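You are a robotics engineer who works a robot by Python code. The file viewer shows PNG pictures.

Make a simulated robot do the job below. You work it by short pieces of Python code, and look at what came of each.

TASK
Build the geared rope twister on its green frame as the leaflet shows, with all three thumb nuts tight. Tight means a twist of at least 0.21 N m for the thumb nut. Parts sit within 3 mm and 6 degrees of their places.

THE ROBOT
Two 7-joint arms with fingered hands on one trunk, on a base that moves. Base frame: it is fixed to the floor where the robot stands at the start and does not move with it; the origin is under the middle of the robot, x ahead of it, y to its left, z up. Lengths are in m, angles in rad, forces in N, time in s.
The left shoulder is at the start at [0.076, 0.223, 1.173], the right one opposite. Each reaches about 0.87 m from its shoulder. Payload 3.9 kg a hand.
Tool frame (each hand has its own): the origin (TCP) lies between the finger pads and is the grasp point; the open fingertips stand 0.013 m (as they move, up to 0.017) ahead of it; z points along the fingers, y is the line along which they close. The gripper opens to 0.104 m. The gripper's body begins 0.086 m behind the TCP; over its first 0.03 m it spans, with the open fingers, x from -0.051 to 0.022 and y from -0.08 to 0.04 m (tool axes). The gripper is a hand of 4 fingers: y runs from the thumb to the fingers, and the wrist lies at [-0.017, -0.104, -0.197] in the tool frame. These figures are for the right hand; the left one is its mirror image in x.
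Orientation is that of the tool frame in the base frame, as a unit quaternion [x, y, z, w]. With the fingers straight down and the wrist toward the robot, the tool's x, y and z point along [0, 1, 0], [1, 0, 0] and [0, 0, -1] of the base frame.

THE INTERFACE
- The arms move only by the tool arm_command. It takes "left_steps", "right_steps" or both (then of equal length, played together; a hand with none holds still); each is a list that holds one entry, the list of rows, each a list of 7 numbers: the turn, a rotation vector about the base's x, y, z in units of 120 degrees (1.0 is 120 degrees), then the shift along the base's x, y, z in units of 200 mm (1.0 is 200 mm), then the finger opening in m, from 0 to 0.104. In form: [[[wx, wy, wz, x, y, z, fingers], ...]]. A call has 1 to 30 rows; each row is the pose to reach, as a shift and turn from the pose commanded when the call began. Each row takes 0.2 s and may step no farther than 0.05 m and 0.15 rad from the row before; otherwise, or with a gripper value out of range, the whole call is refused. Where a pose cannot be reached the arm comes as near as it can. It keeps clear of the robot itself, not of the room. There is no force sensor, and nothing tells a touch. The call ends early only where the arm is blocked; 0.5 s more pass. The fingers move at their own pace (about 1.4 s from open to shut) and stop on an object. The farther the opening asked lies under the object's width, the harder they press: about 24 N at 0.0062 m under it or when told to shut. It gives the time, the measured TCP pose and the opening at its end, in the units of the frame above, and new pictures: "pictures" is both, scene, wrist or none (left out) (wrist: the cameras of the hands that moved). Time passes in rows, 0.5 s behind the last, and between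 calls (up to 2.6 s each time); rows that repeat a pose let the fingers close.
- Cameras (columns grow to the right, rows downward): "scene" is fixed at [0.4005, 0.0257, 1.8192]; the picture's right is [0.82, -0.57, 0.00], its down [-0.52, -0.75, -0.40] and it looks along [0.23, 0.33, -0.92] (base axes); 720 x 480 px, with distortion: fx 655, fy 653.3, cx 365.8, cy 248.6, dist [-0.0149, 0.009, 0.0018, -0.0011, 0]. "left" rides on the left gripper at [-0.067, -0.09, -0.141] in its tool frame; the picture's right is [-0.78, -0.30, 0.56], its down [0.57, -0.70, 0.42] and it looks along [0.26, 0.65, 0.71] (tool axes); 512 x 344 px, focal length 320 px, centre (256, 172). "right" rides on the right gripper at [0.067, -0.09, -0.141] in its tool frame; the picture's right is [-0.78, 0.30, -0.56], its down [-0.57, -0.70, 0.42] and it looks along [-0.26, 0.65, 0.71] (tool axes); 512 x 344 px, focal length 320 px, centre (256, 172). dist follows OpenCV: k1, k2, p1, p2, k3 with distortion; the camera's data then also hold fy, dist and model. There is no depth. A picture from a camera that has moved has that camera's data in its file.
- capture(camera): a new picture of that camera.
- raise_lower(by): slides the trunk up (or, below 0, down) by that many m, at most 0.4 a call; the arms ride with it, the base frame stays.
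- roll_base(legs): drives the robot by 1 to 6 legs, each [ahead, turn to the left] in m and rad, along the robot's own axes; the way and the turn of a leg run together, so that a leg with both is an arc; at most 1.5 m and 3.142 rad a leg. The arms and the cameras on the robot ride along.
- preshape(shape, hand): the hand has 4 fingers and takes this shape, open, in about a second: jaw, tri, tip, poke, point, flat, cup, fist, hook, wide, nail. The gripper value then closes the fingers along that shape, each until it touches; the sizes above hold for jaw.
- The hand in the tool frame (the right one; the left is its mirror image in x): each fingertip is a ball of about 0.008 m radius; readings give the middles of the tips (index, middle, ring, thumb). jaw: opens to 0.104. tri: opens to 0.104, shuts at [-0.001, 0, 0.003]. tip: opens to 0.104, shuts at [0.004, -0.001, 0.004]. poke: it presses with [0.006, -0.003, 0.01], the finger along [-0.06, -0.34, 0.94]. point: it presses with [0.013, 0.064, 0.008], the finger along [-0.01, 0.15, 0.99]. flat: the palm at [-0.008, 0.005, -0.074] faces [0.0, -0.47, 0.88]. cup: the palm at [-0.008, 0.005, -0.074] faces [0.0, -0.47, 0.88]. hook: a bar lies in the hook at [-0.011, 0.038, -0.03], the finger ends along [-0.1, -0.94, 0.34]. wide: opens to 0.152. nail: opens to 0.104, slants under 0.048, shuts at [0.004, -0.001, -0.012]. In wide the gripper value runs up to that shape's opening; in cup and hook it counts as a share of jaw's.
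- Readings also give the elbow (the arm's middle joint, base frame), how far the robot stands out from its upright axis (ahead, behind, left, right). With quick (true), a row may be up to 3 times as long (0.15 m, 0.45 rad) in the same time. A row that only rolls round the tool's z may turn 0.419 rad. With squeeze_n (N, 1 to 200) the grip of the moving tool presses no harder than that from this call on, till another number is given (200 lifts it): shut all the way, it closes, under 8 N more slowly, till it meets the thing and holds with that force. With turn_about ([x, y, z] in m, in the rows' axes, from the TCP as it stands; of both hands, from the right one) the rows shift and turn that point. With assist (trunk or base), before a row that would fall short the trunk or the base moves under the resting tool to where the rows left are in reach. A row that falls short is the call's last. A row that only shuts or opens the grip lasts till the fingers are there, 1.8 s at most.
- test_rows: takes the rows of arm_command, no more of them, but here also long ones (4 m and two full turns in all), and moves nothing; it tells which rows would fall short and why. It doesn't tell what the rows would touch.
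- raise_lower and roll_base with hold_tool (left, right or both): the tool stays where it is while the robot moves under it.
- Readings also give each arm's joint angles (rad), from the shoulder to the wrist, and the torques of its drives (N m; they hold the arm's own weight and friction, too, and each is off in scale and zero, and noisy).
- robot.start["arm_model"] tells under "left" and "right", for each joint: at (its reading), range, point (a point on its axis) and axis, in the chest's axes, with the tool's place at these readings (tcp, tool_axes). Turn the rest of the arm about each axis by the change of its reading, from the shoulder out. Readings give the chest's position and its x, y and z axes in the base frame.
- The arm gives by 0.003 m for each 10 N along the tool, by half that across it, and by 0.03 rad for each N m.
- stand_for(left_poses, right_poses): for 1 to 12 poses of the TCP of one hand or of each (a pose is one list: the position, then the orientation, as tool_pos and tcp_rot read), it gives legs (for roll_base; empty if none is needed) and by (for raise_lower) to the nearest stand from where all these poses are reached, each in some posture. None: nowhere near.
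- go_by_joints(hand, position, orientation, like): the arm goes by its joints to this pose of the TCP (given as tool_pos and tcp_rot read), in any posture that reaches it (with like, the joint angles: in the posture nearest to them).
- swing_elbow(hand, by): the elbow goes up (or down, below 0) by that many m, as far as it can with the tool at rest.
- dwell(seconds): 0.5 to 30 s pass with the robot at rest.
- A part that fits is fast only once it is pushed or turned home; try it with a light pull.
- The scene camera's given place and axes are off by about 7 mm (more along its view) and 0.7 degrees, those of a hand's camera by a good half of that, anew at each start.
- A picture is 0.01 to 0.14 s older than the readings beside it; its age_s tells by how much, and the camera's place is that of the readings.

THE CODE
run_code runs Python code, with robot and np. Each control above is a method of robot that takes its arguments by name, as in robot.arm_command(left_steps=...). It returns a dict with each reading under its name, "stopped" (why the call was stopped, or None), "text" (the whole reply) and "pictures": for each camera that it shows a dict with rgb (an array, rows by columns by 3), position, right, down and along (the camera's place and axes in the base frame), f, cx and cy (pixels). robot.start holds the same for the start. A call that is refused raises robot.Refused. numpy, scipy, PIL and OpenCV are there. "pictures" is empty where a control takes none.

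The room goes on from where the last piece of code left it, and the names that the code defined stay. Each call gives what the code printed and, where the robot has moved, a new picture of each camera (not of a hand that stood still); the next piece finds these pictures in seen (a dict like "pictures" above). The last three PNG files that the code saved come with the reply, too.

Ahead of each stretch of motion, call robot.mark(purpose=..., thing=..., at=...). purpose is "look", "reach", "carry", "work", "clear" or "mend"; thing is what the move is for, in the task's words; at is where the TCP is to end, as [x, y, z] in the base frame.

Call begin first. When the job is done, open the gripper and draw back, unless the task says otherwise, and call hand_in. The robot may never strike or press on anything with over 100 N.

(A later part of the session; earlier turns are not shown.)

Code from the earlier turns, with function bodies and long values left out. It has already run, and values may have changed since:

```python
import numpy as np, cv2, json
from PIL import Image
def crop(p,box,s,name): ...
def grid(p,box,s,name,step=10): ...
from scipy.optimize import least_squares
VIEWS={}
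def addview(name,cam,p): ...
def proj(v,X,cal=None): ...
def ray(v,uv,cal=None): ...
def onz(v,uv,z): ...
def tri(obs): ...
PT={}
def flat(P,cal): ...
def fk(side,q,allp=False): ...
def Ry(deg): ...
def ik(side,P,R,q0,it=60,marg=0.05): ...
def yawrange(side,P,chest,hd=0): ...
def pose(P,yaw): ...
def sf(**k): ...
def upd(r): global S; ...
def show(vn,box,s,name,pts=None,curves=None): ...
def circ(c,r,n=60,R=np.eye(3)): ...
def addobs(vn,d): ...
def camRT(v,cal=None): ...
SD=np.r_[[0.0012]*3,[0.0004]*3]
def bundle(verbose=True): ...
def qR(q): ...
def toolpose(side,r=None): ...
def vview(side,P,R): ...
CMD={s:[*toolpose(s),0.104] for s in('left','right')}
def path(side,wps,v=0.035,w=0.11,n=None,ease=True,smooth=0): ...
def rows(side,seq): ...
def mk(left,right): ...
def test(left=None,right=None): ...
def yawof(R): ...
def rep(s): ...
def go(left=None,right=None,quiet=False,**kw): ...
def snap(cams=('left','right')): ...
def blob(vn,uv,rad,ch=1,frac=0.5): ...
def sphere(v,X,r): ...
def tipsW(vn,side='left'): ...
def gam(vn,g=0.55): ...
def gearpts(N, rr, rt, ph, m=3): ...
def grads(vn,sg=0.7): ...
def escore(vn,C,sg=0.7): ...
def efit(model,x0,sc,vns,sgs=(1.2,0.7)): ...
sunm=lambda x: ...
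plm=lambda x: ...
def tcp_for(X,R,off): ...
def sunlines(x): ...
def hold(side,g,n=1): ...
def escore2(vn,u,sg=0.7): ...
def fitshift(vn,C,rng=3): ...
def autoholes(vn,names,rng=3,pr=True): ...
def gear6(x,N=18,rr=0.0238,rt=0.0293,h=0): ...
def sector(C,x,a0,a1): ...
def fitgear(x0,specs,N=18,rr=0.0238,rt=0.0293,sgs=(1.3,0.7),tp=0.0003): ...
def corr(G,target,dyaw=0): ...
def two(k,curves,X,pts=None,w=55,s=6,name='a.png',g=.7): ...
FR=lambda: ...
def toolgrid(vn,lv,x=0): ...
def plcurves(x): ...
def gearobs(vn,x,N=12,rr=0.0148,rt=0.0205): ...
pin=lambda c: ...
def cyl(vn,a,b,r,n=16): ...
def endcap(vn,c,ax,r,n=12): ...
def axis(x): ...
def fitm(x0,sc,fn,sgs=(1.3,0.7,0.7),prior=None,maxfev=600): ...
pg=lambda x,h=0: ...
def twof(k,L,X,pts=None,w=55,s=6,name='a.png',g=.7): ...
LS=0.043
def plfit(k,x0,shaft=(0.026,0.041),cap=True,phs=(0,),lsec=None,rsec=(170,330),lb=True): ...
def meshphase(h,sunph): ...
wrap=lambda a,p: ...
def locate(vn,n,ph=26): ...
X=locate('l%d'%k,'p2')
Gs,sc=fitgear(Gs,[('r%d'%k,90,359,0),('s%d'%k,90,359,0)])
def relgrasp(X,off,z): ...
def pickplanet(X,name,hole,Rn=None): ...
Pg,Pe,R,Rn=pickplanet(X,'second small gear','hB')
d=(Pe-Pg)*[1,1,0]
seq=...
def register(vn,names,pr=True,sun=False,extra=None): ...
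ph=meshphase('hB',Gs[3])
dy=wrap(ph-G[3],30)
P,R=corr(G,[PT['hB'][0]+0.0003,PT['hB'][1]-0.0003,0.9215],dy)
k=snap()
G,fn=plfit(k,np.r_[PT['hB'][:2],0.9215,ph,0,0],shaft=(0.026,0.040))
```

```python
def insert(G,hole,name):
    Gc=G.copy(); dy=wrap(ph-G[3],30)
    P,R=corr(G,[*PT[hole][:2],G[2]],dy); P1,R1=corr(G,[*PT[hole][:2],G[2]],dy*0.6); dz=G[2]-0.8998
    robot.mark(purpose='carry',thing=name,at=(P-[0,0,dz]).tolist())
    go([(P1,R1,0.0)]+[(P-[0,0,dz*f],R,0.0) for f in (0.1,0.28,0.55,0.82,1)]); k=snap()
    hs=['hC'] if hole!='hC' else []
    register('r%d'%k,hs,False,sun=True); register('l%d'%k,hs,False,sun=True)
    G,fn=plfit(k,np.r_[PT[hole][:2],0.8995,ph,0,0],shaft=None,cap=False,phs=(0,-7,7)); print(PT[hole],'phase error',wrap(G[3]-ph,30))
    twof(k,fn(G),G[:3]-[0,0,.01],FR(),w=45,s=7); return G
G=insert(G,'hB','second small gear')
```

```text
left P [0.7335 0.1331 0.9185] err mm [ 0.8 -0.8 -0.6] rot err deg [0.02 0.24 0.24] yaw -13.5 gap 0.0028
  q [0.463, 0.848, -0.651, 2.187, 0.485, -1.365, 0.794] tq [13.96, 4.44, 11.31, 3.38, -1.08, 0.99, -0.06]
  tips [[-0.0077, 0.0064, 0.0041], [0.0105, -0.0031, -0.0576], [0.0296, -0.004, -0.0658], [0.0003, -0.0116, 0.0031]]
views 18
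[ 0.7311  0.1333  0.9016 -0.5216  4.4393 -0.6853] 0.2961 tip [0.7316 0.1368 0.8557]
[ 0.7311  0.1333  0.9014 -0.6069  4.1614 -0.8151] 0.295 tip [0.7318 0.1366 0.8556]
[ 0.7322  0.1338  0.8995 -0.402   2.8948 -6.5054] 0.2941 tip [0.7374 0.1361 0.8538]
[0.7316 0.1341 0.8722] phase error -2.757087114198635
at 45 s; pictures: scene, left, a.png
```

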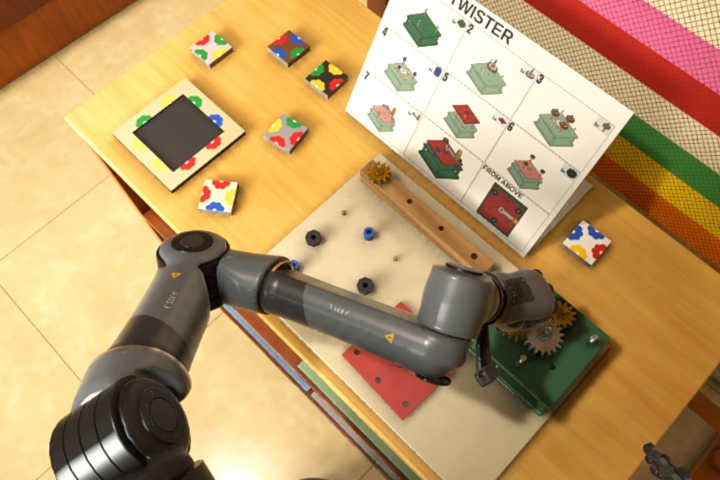

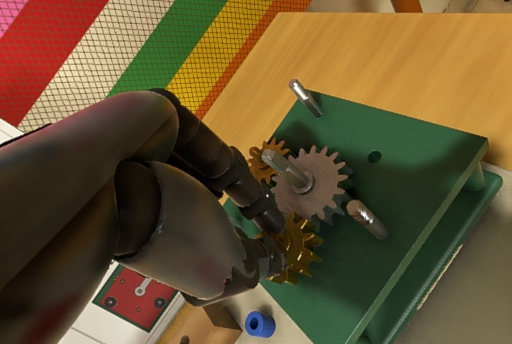

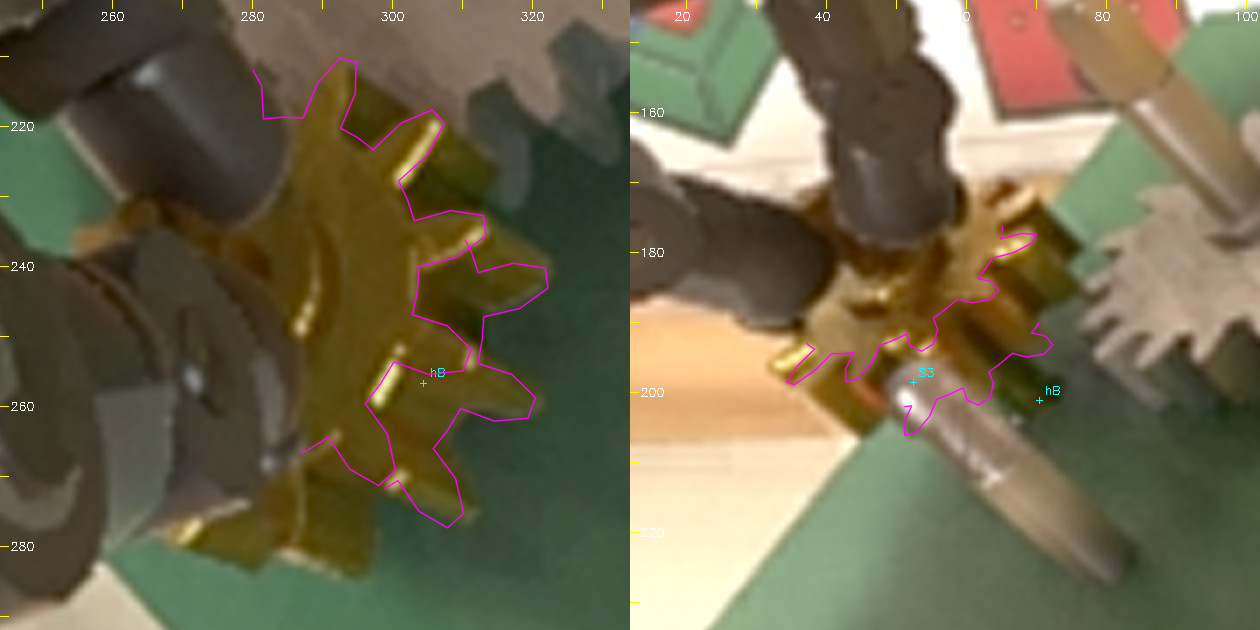

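```python
def seat(G,hole,name,sh=(0,0)):
    Gc=np.r_[PT[hole][:2],0.8998,G[3],0,0]; P,R=corr(Gc,Gc[:3]+[*sh,0],wrap(ph-G[3],30))
    robot.mark(purpose='carry',thing=name,at=(P-[0,0,0.0145]).tolist())
    go([(P-[0,0,h],R,0.0) for h in (0.001,0.004,0.008,0.012,0.0145)]); k=snap()
    hs=['hC'] if hole!='hC' else []
    register('r%d'%k,hs,False,sun=True); register('l%d'%k,hs,False,sun=True)
    G,fn=plfit(k,np.r_[PT[hole][:2],0.8855,ph,0,0],shaft=None,cap=False,lb=False); print(PT[hole])
    twof(k,fn(G),G[:3],FR(),w=45,s=7); return G
G=seat(G,'hB','second small gear',(0.0002,0.0005))
```

```text
left P [0.7339 0.1336 0.9049] err mm [ 1.  -0.8  0.3] rot err deg [0.02 0.29 0.17] yaw -10.8 gap 0.0028
  q [0.447, 0.829, -0.677, 2.168, 0.424, -1.363, 0.84] tq [13.32, 4.26, 11.12, 3.6, -1.19, 0.95, 0.0]
  tips [[-0.0077, 0.0064, 0.0041], [0.0105, -0.0031, -0.0576], [0.0296, -0.004, -0.0658], [0.0003, -0.0116, 0.0031]]
views 19
[ 0.731   0.1332  0.8858  3.4179 -0.3541  1.3407] 0.319 tip [0.7299 0.1329 0.8398]
[0.7316 0.1341 0.8722]
at 47 s; pictures: scene, left, a.png
```

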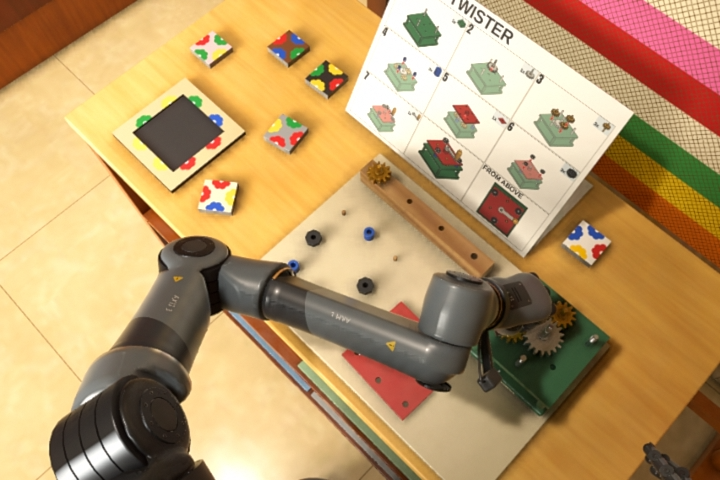

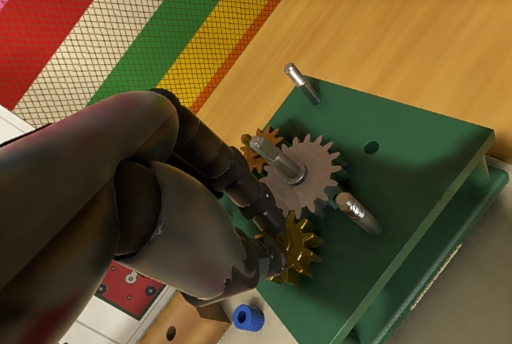

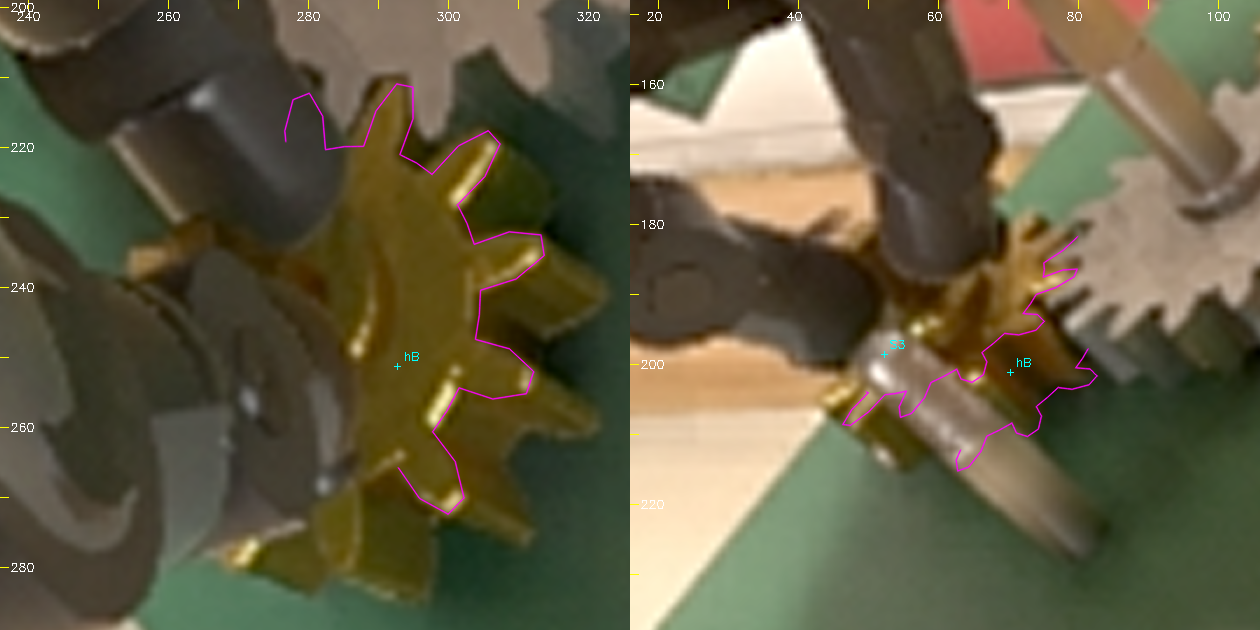

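```python
P0_=CMD['left'][0].copy(); R=CMD['left'][1]
robot.mark(purpose='clear',thing='second small gear',at=(P0_+[0,0,0.05]).tolist())
go(hold('left',0.022),quiet=True)
Rn=Ry(0); Ph=tcp_for([*PT['p3'][:2],0.905],Rn,[-0.0035,-0.0025,0])
robot.mark(purpose='reach',thing='third small gear',at=Ph.tolist())
go(path('left',[(P0_+[0,0,0.04],R,0.022),(P0_+[0,0.04,0.06],None,0.022),(Ph+[0.0,-0.05,0.045],Rn,0.024),(Ph,Rn,0.024)],smooth=1)); k=snap(('left','right','scene'))
X=locate('l%d'%k,'p3')
show(gam('l%d'%k,.7),(230,180,350,300),6,'a.png',None,plcurves(np.r_[X,26]));
register('r%d'%k,['hC'],False)
Gs,sc=fitgear(Gs,[('r%d'%k,180,359,0),('s%d'%k,90,359,0)]); print('sun',Gs,sc)
show(gam('r%d'%k,.7),(30,110,170,230),7,'b.png',None,[gear6(Gs)]);
```

```text
left P [0.7319 0.4731 0.9044] err mm [ 1.4 -0.4 -0.6] rot err deg [-0.16 -0.16 -0.16] yaw -0.2 gap 0.0241
  q [-0.009, 1.129, 0.051, 1.861, 0.995, -1.103, 0.265] tq [9.83, 14.2, 12.49, 2.79, -0.86, 0.95, -0.01]
  tips [[-0.0079, 0.0184, 0.0036], [0.0117, -0.0031, -0.0458], [0.0301, -0.0066, -0.0537], [-0.0003, -0.0201, 0.0031]]
views 20
l20 [-1.5 -0.3] 0.259
p3 [0.7287 0.4708 0.8597] [0.7036 0.8212 0.    ]
sun [ 0.7616  0.1009  0.8856  7.4371  0.7864 -0.5592] 0.42589884582661375
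at 51 s; pictures: scene, left, a.png, b.png
```

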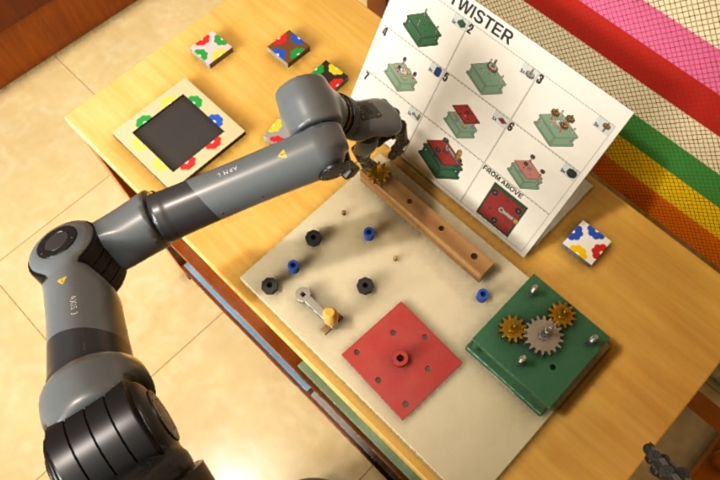

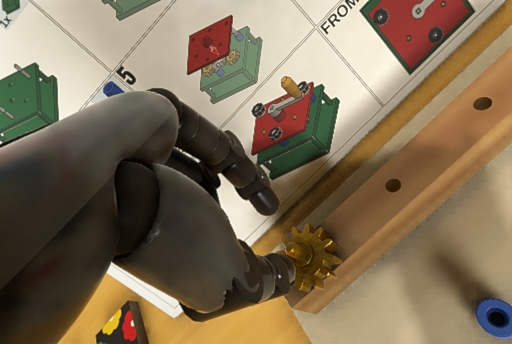

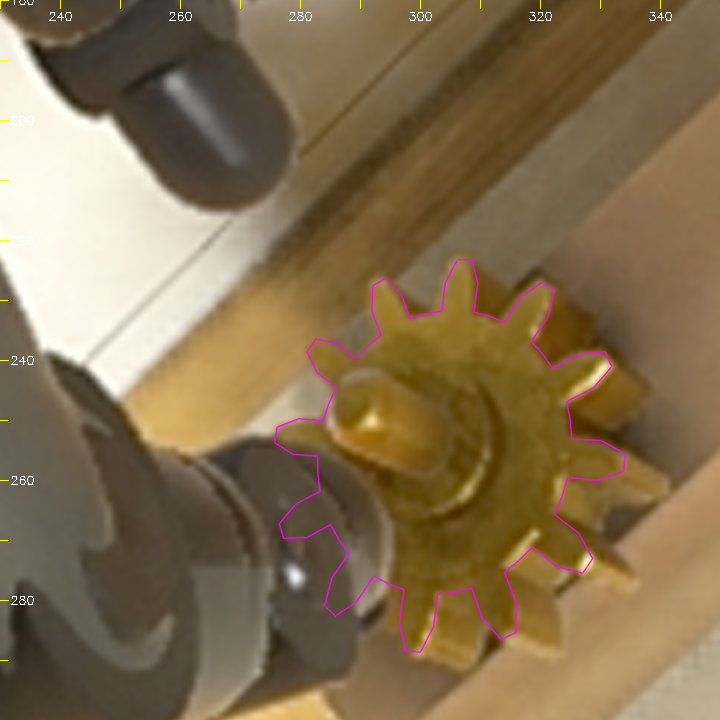

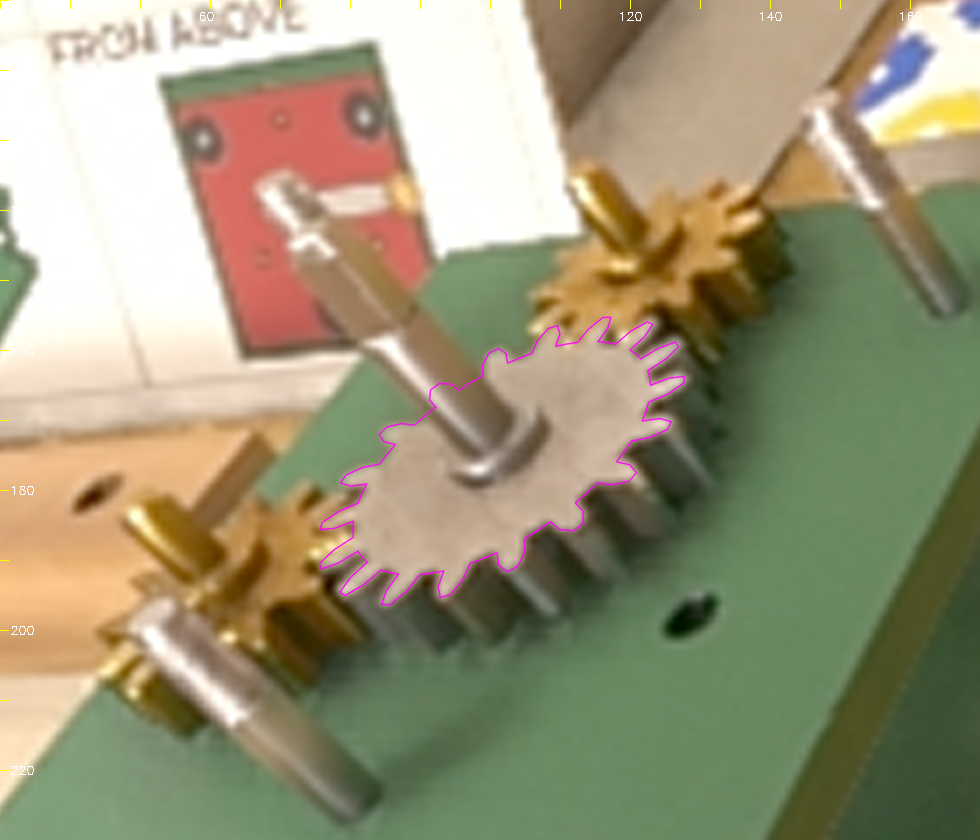

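```python
Pg,Pe,R,Rn=pickplanet(X,'third small gear','hC'); d=(Pe-Pg)*[1,1,0]
seq=[(Pg+[0,0,h],R,0.0) for h in (0.003,0.009,0.018,0.029,0.042,0.058)]+[(Pg+d*f+[0,0,h],R,0.0) for f,h in((0.02,0.076),(0.075,0.093),(0.16,0.107),(0.26,0.117),(0.36,0.124),(0.46,0.128),(0.56,0.13),(0.66,0.13),(0.76,0.13),(0.85,0.13),(0.925,0.129),(0.975,0.124),(1,0.111),(1,0.096),(1,0.083),(1,0.076))]
go(seq); k=snap()
def cornercurve(n,L=0.025):
    i=int(n[1]); a,b=PT['g%d'%(i%4+1)],PT['g%d'%((i-2)%4+1)]; c=PT[n]; f=np.linspace(0,1,12)[:,None]
    u=(a-c)/np.linalg.norm(a-c); w=(b-c)/np.linalg.norm(b-c)
    return np.r_[(c+u*L*f)[::-1],(c+w*L*f)[1:]]
def cornerobs(vn,n):
    d,sc=fitshift(vn,cornercurve(n),4); print(vn,n,np.round(d,1),round(sc,3)); return PT[n],proj(VIEWS[vn],PT[n])+d
def clr(vn): VIEWS[vn]['d']=np.zeros(6); return vn
register('r%d'%k,['hC'],False,sun=True); l='l%d'%k; register(l,['hC'],extra=[cornerobs(l,'g3')])
G,fn=plfit(k,np.r_[PT['hC'][:2],0.935,26,0,0],phs=(0,10,20)); print(PT['hC'])
twof(k,fn(G),G[:3]-[0,0,.02],FR(),w=45,s=7)
```

```text
left P [0.7312 0.4755 0.8779] err mm [ 1.4  0.8 -0.1] rot err deg [-0.16 -0.16 -0.16] yaw -0.2 gap 0.0039
  q [-0.023, 1.098, 0.017, 1.833, 0.96, -1.054, 0.251] tq [10.37, 14.14, 13.05, 2.84, -0.84, 1.05, -0.02]
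  tips [[-0.0074, 0.0079, 0.004], [0.0113, -0.0027, -0.0512], [0.0295, -0.0062, -0.0587], [0.0022, -0.0096, 0.0018]]
left P [0.7505 0.0618 0.9547] err mm [1.  0.2 0.7] rot err deg [-0.16 -0.16 -0.16] yaw -0.2 gap 0.0037
  q [0.794, 0.702, -0.848, 2.054, 0.506, -1.618, 1.161] tq [16.07, 3.92, 12.19, 2.98, -1.18, 0.5, -0.04]
  tips [[-0.0074, 0.0079, 0.004], [0.0113, -0.0024, -0.0567], [0.031, -0.0051, -0.0651], [0.0001, -0.0089, 0.0024]]
views 21
l21 g3 [ 1.6 -1.7] 0.364
l21 hC [329.9 266.2] [-0.1 -1.3] 0.424
l21 d [-0.5 -0.3  0.6 -0.2  0.9  0.2] res [[0.6, -0.0], [-0.8, 0.1]]
[ 0.749   0.0589  0.9362 15.8704  0.263   0.7702] 0.3143 tip [0.7483 0.0591 0.8902]
[ 0.7495  0.0587  0.9365 44.8452  1.2135  2.0093] 0.3006 tip [0.7479 0.0597 0.8905]
[ 0.7489  0.0588  0.9362 45.8681  0.1156  0.8237] 0.3085 tip [0.7483 0.0589 0.8902]
[0.747  0.0581 0.8722]
at 59 s; pictures: scene, left, a.png
```

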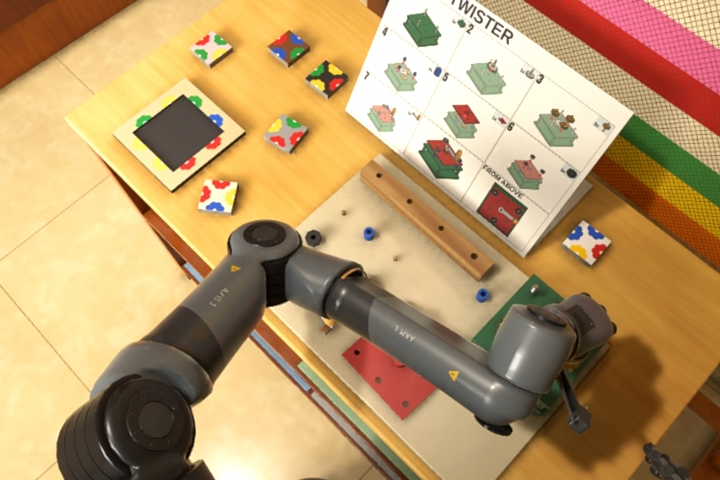

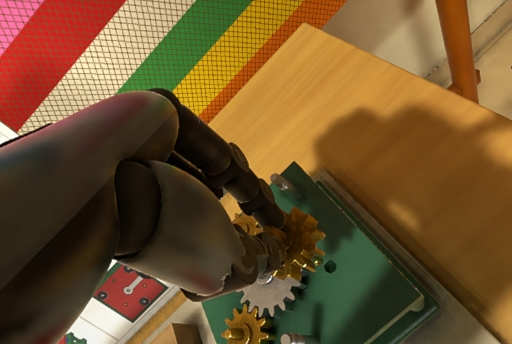

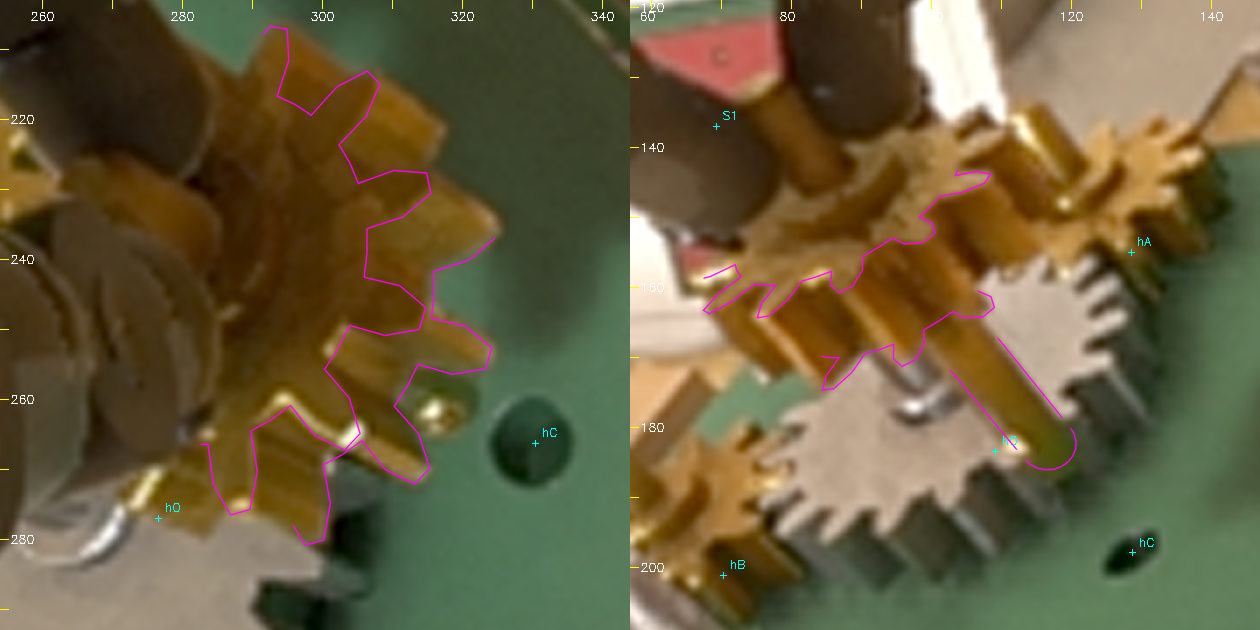

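```python
ph=meshphase('hC',Gs[3]); dy=wrap(ph-G[3],30); print(ph,dy)
P,R=corr(G,[*PT['hC'][:2],0.9215],dy)
robot.mark(purpose='carry',thing='third small gear',at=P.tolist())
go(path('left',[(P,R,0.0)],n=4)); k=snap(); l='l%d'%k
register('r%d'%k,['hC'],False,sun=False,extra=[cornerobs('r%d'%k,'g3')]); register(l,[],extra=[cornerobs(l,'g3')])
G,fn=plfit(k,np.r_[PT['hC'][:2],0.9215,ph,0,0],shaft=(0.026,0.040),phs=(0,8,-8)); print(PT['hC'])
twof(k,fn(G),G[:3]-[0,0,.02],FR(),w=45,s=7)
```

```text
2.5781573055103877 -13.29229053847218
left P [0.7488 0.0613 0.9394] err mm [0.8 0.5 0.1] rot err deg [0.13 0.15 0.06] yaw -13.2 gap 0.0028
  q [0.742, 0.764, -0.836, 2.075, 0.569, -1.435, 0.958] tq [15.52, 4.34, 12.25, 3.07, -1.23, 0.85, 0.01]
  tips [[-0.0074, 0.0079, 0.004], [0.0113, -0.0024, -0.0567], [0.031, -0.0051, -0.0651], [-0.0001, -0.0088, 0.0021]]
views 22
r22 g3 [-1.   1.1] 0.219
l22 g3 [ 2.6 -0.1] 0.289
l22 d [-0.1 -1.   0.3 -1.1  0.1  0.2] res [[-0.1, 0.0]]
[0.7467 0.0572 0.9207 6.5938 0.6682 3.4987] 0.2752 tip [0.7439 0.0578 0.8748]
[0.7468 0.0572 0.9207 6.4915 0.7461 3.6124] 0.2759 tip [0.7439 0.0578 0.8748]
[ 0.7475  0.0589  0.9214 -5.9461 -0.941   2.0324] 0.2278 tip [0.7459 0.0582 0.8755]
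[0.747  0.0581 0.8722]
at 60 s; pictures: scene, left, a.png
```

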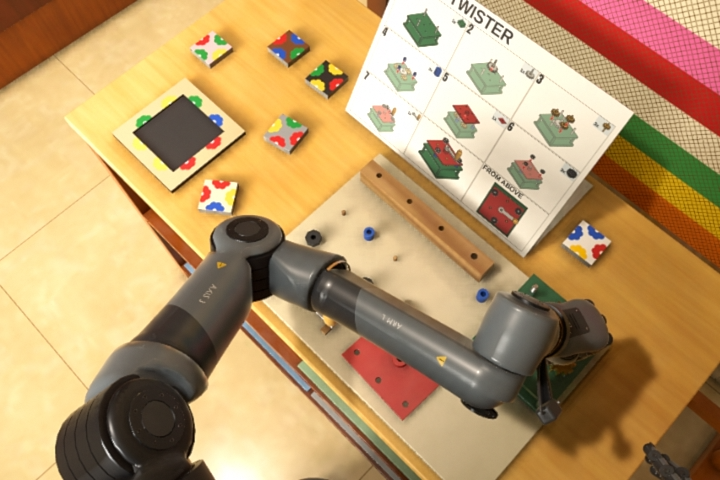

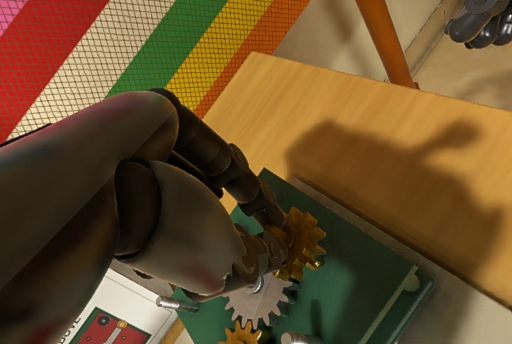

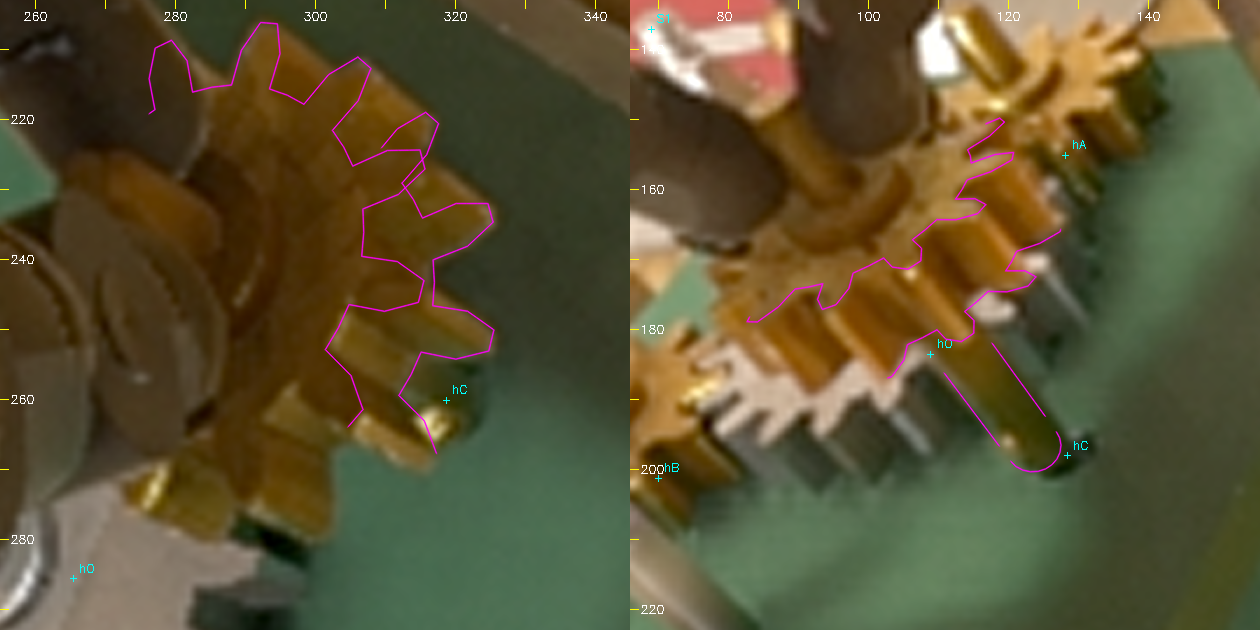

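```python
P,R=corr(G,[*PT['hC'][:2],G[2]],wrap(ph-G[3],30))
robot.mark(purpose='carry',thing='third small gear',at=P.tolist())
go(path('left',[(P,R,0.0)],n=2)); k=snap(); l='l%d'%k
register('r%d'%k,['hC'],False,sun=False,extra=[cornerobs('r%d'%k,'g3')]); register(l,[],extra=[cornerobs(l,'g3')])
G,fn=plfit(k,np.r_[PT['hC'][:2],0.9207,ph,0,0],shaft=(0.026,0.040),phs=(0,5,-5)); print(PT['hC'])
twof(k,fn(G),G[:3]-[0,0,.02],FR(),w=45,s=7)
```

```text
left P [0.7476 0.0625 0.9381] err mm [ 0.3  0.6 -1.2] rot err deg [ 0.21  0.14 -0.28] yaw -17.5 gap 0.0028
  q [0.712, 0.819, -0.843, 2.117, 0.545, -1.333, 0.916] tq [15.92, 3.97, 12.43, 2.67, -1.11, 0.86, -0.05]
  tips [[-0.0074, 0.0079, 0.004], [0.0113, -0.0024, -0.0567], [0.031, -0.0051, -0.0651], [-0.0001, -0.0088, 0.0021]]
views 23
r23 g3 [-0.9  1. ] 0.214
l23 g3 [1.8 0.7] 0.293
l23 d [ 0.4 -0.9  0.  -0.6 -0.2  0.3] res [[-0.1, -0.0]]
[ 0.7466  0.058   0.9218  0.5248  2.7719 -2.1354] 0.2703 tip [0.7483 0.0602 0.8759]
[ 0.7468  0.0583  0.9216  1.4533  2.0178 -1.6985] 0.2666 tip [0.7482 0.0599 0.8756]
[ 0.7467  0.0587  0.9205  2.4495 -1.2189 -0.3032] 0.2699 tip [0.747  0.0577 0.8745]
[0.747  0.0581 0.8722]
at 61 s; pictures: scene, left, a.png
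```

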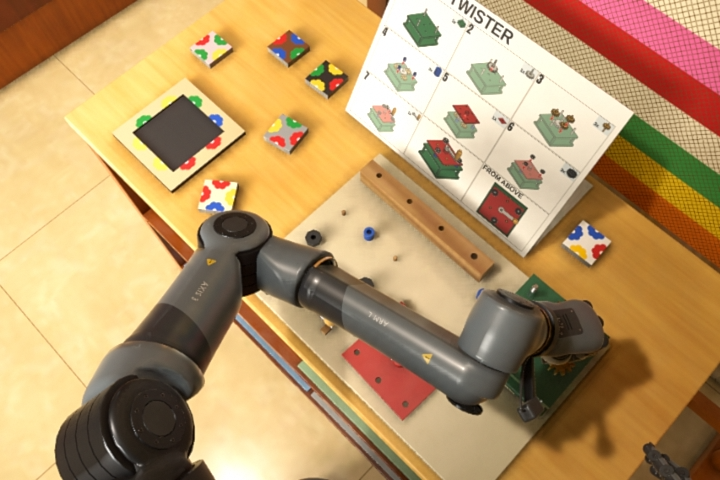

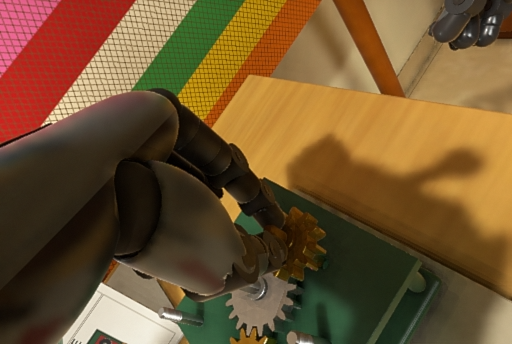

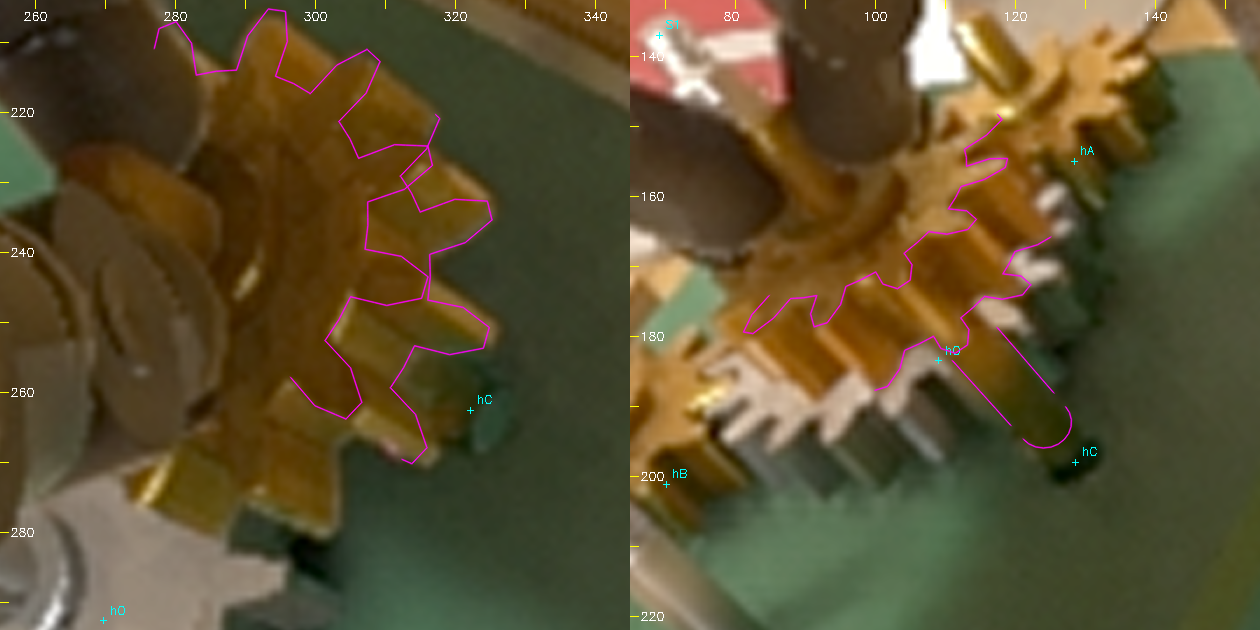

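```python
def stretch(vn,box,s,pts=None,curves=None,lo=1,hi=97):
    v=dict(VIEWS[vn]); a=v['rgb'].astype(np.float32); c=a[box[1]:box[3],box[0]:box[2]]
    l,h=np.percentile(c,lo),np.percentile(c,hi); v['rgb']=(255*np.clip((a-l)/(h-l),0,1)**0.7).astype(np.uint8); VIEWS['tmp']=v
    return show('tmp',box,s,None,pts,curves)
def avg(vn,n=6):
    c=VIEWS[vn]['cam']; a=np.mean([robot.capture(camera=c)['pictures'][c]['rgb'].astype(np.float32) for _ in range(n)]+[VIEWS[vn]['rgb']],0)
    VIEWS[vn]['rgb']=np.round(a).astype(np.uint8)
    for kk in [x for x in VIEWS[vn] if x.startswith('G')]: del VIEWS[vn][kk]
avg('l23');avg('r23')
cs=[circ(PT['hC'],0.0043),np.array([PT['hC'],PT['hC']+[0,0,0.02]])]
Image.fromarray(np.hstack([stretch('l23',(300,240,340,280),15,None,cs),stretch('r23',(105,172,145,212),15,None,cs)])).save('a.png')
```

```text
at 61 s; pictures: a.png
```

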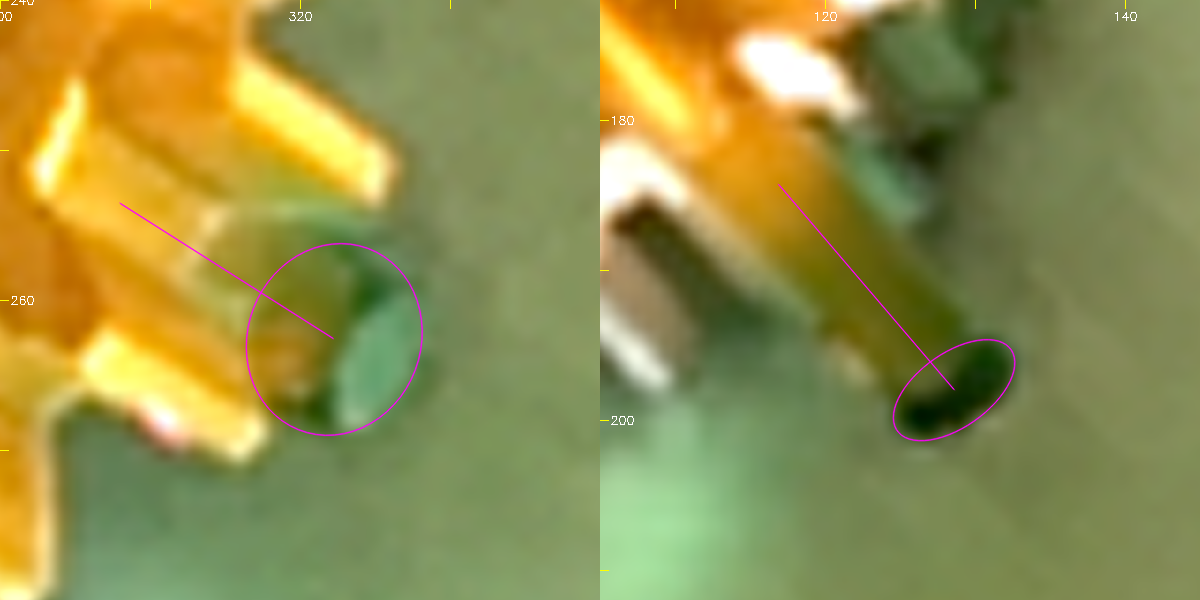

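```python
P=CMD['left'][0].copy(); R=CMD['left'][1]
robot.mark(purpose='carry',thing='third small gear',at=(P-[0,0,0.021]).tolist())
go([(P-[0,0,h],R,0.0) for h in (0.002,0.006,0.012,0.018,0.021)]); k=snap(); l='l%d'%k; avg(l,3); avg('r%d'%k,3)
register('r%d'%k,[],False,extra=[cornerobs('r%d'%k,'g3')]); register(l,[],extra=[cornerobs(l,'g3')])
G,fn=plfit(k,np.r_[PT['hC'][:2],0.8995,ph,0,0],shaft=None,cap=False,phs=(0,-5,5)); print(PT['hC'],'phase error',wrap(G[3]-ph,30))
twof(k,fn(G),G[:3]-[0,0,.01],FR(),w=45,s=7)
```

```text
left P [0.7466 0.0613 0.9176] err mm [-0.7 -0.6 -0.7] rot err deg [ 0.3   0.21 -0.28] yaw -17.5 gap 0.0028
  q [0.681, 0.808, -0.869, 2.096, 0.501, -1.297, 0.922] tq [15.27, 4.24, 12.35, 3.29, -1.25, 0.96, 0.01]
  tips [[-0.0074, 0.0079, 0.004], [0.0113, -0.0024, -0.0567], [0.031, -0.0051, -0.0651], [-0.0001, -0.0088, 0.0021]]
views 24
r24 g3 [-0.9  1. ] 0.26
l24 g3 [1.6 0.5] 0.304
l24 d [ 0.3 -0.7  0.  -0.5 -0.1  0.2] res [[-0.1, -0.0]]
[ 0.7454  0.0578  0.9007  2.5084  1.7756 -3.3233] 0.2739 tip [0.748  0.0592 0.8548]
[ 0.7456  0.0575  0.9007  1.1198  0.892  -4.085 ] 0.2686 tip [0.7488 0.0582 0.8548]
[ 0.7454  0.0577  0.901   2.282   2.4298 -4.2225] 0.2722 tip [0.7488 0.0597 0.8551]
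[0.747  0.0581 0.8722] phase error -0.06979934448310665
at 62 s; pictures: scene, left, a.png
```

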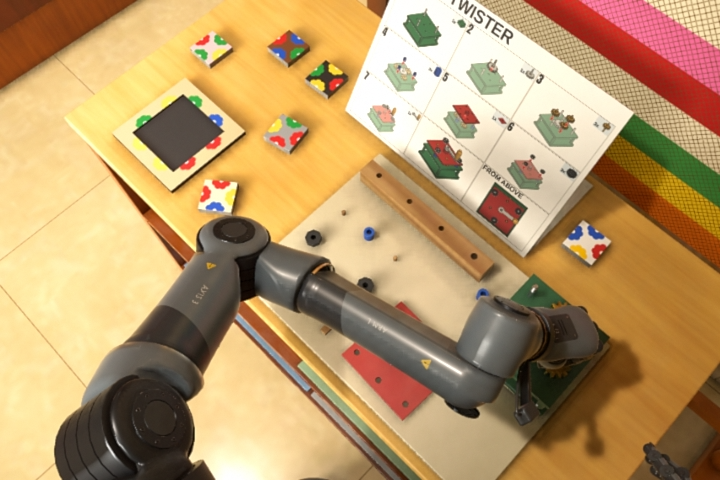

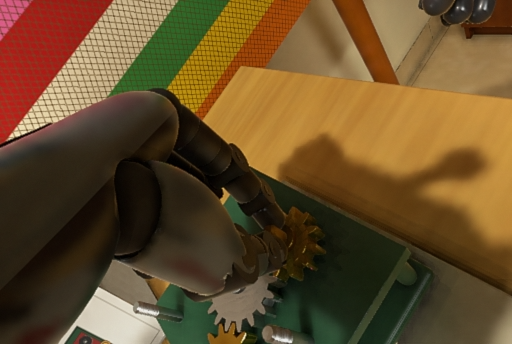

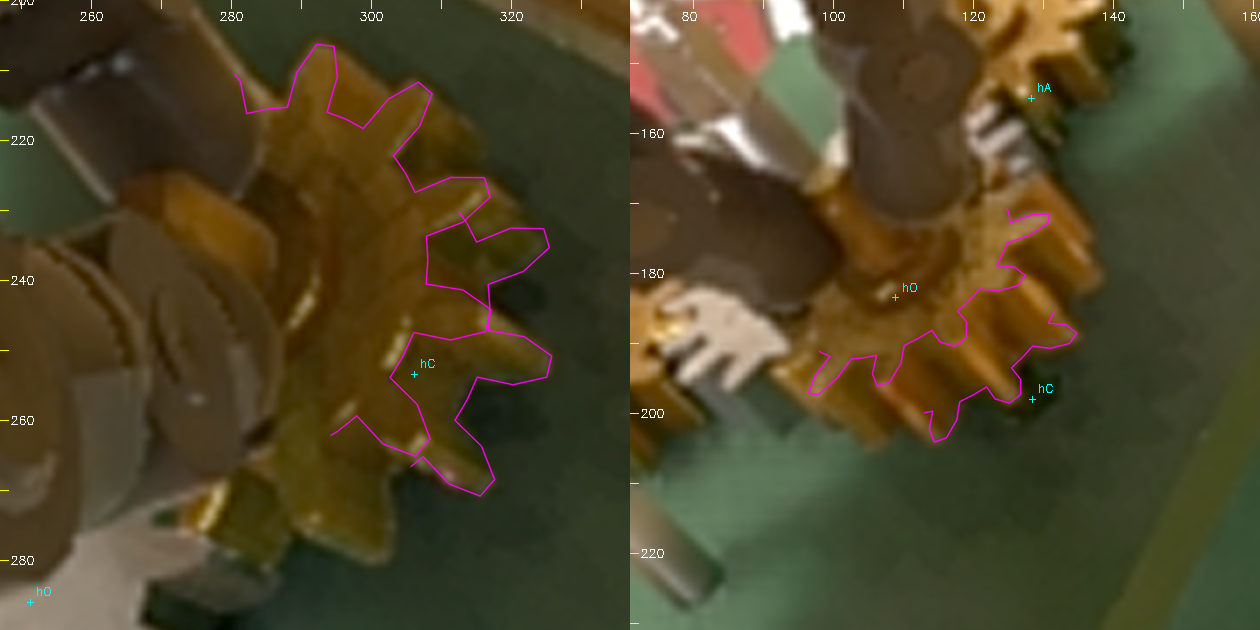

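```python
P=CMD['left'][0].copy()+[0.001,0.0003,0]; R=CMD['left'][1]
robot.mark(purpose='carry',thing='third small gear',at=(P-[0,0,0.0148]).tolist())
go([(P-[0,0,h],R,0.0) for h in (0.002,0.005,0.009,0.0125,0.0148)]); k=snap(); l='l%d'%k
register('r%d'%k,[],False,extra=[cornerobs('r%d'%k,'g3')]); register(l,[],extra=[cornerobs(l,'g3')])
G,fn=plfit(k,np.r_[PT['hC'][:2],0.8855,ph,0,0],shaft=None,cap=False); print(PT['hC'])
twof(k,fn(G),G[:3],FR(),w=45,s=7)
for n in ['sp1','sp2','sp3','n1','n2','n3','boss','ck','knob']: print(n,PT[n])
```

```text
left P [0.7489 0.0612 0.9029] err mm [ 0.6 -1.  -0.6] rot err deg [ 0.3   0.21 -0.28] yaw -17.5 gap 0.0028
  q [0.661, 0.799, -0.887, 2.075, 0.471, -1.265, 0.922] tq [14.93, 4.43, 12.14, 3.46, -1.2, 0.93, -0.01]
  tips [[-0.0074, 0.0079, 0.004], [0.0113, -0.0024, -0.0567], [0.031, -0.0051, -0.0651], [-0.0001, -0.0088, 0.0021]]
views 25
r25 g3 [-0.9  1.1] 0.253
l25 g3 [0.8 0.2] 0.314
l25 d [ 0.1 -0.4  0.  -0.2 -0.1  0.1] res [[-0.0, -0.0]]
[ 0.7465  0.0578  0.8857  2.5062  0.8887 -3.1906] 0.3076 tip [0.7491 0.0585 0.8397]
[0.747  0.0581 0.8722]
sp1 [0.526  0.4207 0.8284]
sp2 [0.6598 0.4003 0.8284]
sp3 [0.7484 0.2104 0.8284]
n1 [0.4775 0.4136 0.825 ]
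n2 [0.58   0.4451 0.825 ]
n3 [0.6036 0.328  0.825 ]
boss [0.5808 0.1995 0.8299]
ck [0.5139 0.3714 0.8239]
knob [0.526  0.3072 0.8758]
at 64 s; pictures: scene, left, a.png
```

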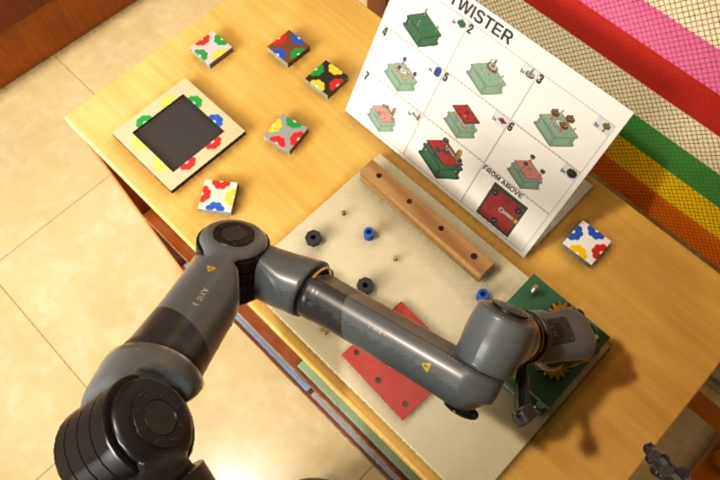

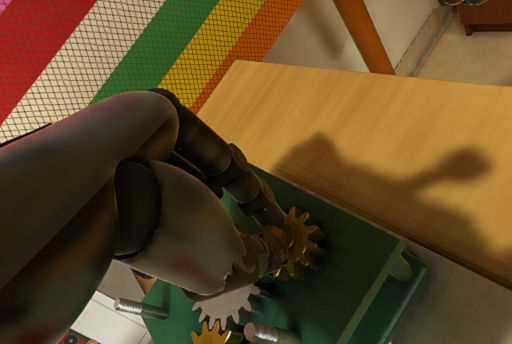

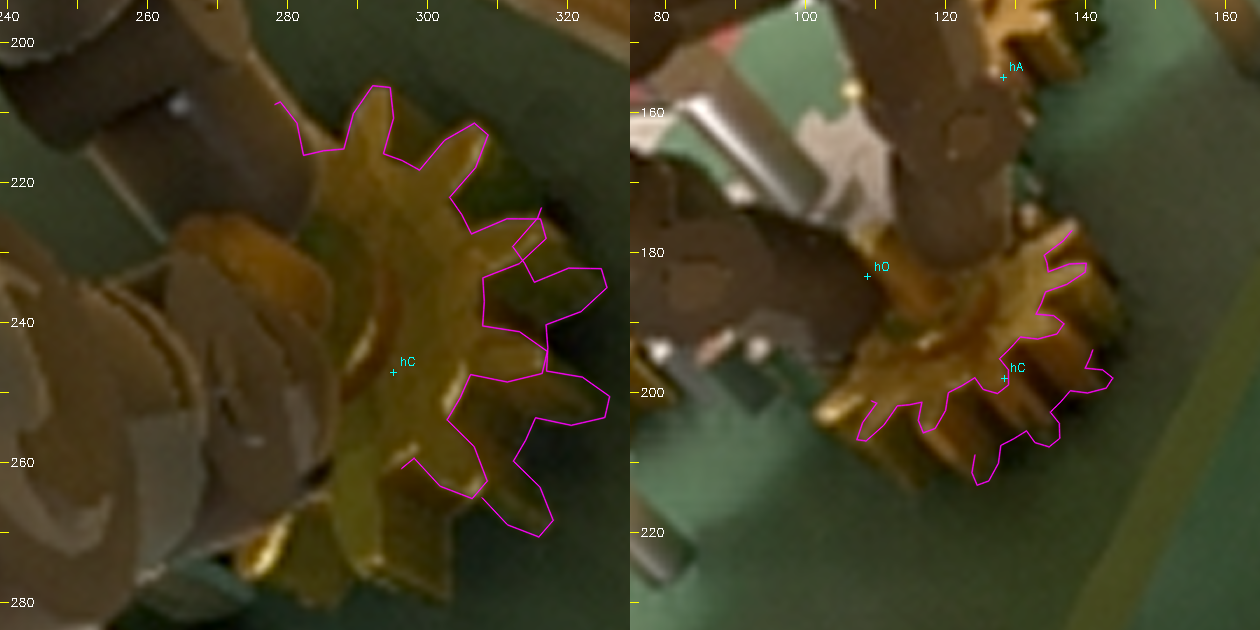

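```python
P0_=CMD['left'][0].copy(); R=CMD['left'][1]
robot.mark(purpose='clear',thing='third small gear',at=(P0_+[0,0,0.055]).tolist())
go(hold('left',0.022),quiet=True)
OFFS=[-0.004,-0.0015,0]
Rn=Ry(5); Ph=tcp_for([*PT['sp3'][:2],0.865],Rn,OFFS)
robot.mark(purpose='reach',thing='first spacer',at=Ph.tolist())
go(path('left',[(P0_+[0,0,0.06],R,0.024),(P0_+[0,0.04,0.068],None,0.03),(Ph+[0.0,-0.02,0.10],Rn,0.032),(Ph+[0,0,0.06],Rn,0.032),(Ph,Rn,0.032)],v=0.03,smooth=1)); k=snap(('left','right','scene'))
def spcurves(vn,c,a=np.array([0,0,1.]),H=0.018,r=0.009):
    u=np.cross(a,[1,0,0]);u/=np.linalg.norm(u); Rm=np.c_[np.cross(u,a),u,a]
    return [circ(c,r,40,Rm),circ(c,0.0045,30,Rm),circ(c-a*H,r,40,Rm)]+cyl(vn,c,c-a*H,r,8)
def locsp(vn,n):
    c=PT[n]; x,s=fitm(c[:2],[.001,.001],lambda z:[(vn,C,w) for C,w in zip(spcurves(vn,np.r_[z,c[2]]),(2,2,.5,.6,.6))],sgs=(2,1,0.7)); X=np.r_[x,c[2]]; print(n,X,(X-c)*1000,s); return X
l='l%d'%k; X=locsp(l,'sp3')
show(gam(l,.7),(230,180,350,300),6,'a.png',None,spcurves(l,X));
show(gam('r%d'%k,.7),(30,110,170,230),7,'b.png');
```

```text
left P [0.7497 0.2141 0.8647] err mm [ 0.2 -0.4 -0.3] rot err deg [-0.08 -0.08 -0.22] yaw 4.8 gap 0.0309
  q [0.431, 1.007, -0.716, 2.075, 0.471, -1.272, 1.084] tq [12.83, 6.78, 11.71, 2.62, -1.11, 0.63, -0.06]
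  tips [[-0.009, 0.0229, 0.0036], [0.011, -0.0044, -0.0456], [0.0303, -0.0071, -0.0539], [0.0004, -0.0248, 0.0026]]
views 26
sp3 [0.7493 0.2106 0.8284] [0.8906 0.174  0.    ] 0.35835681676361203
at 68 s; pictures: scene, left, a.png, b.png
```

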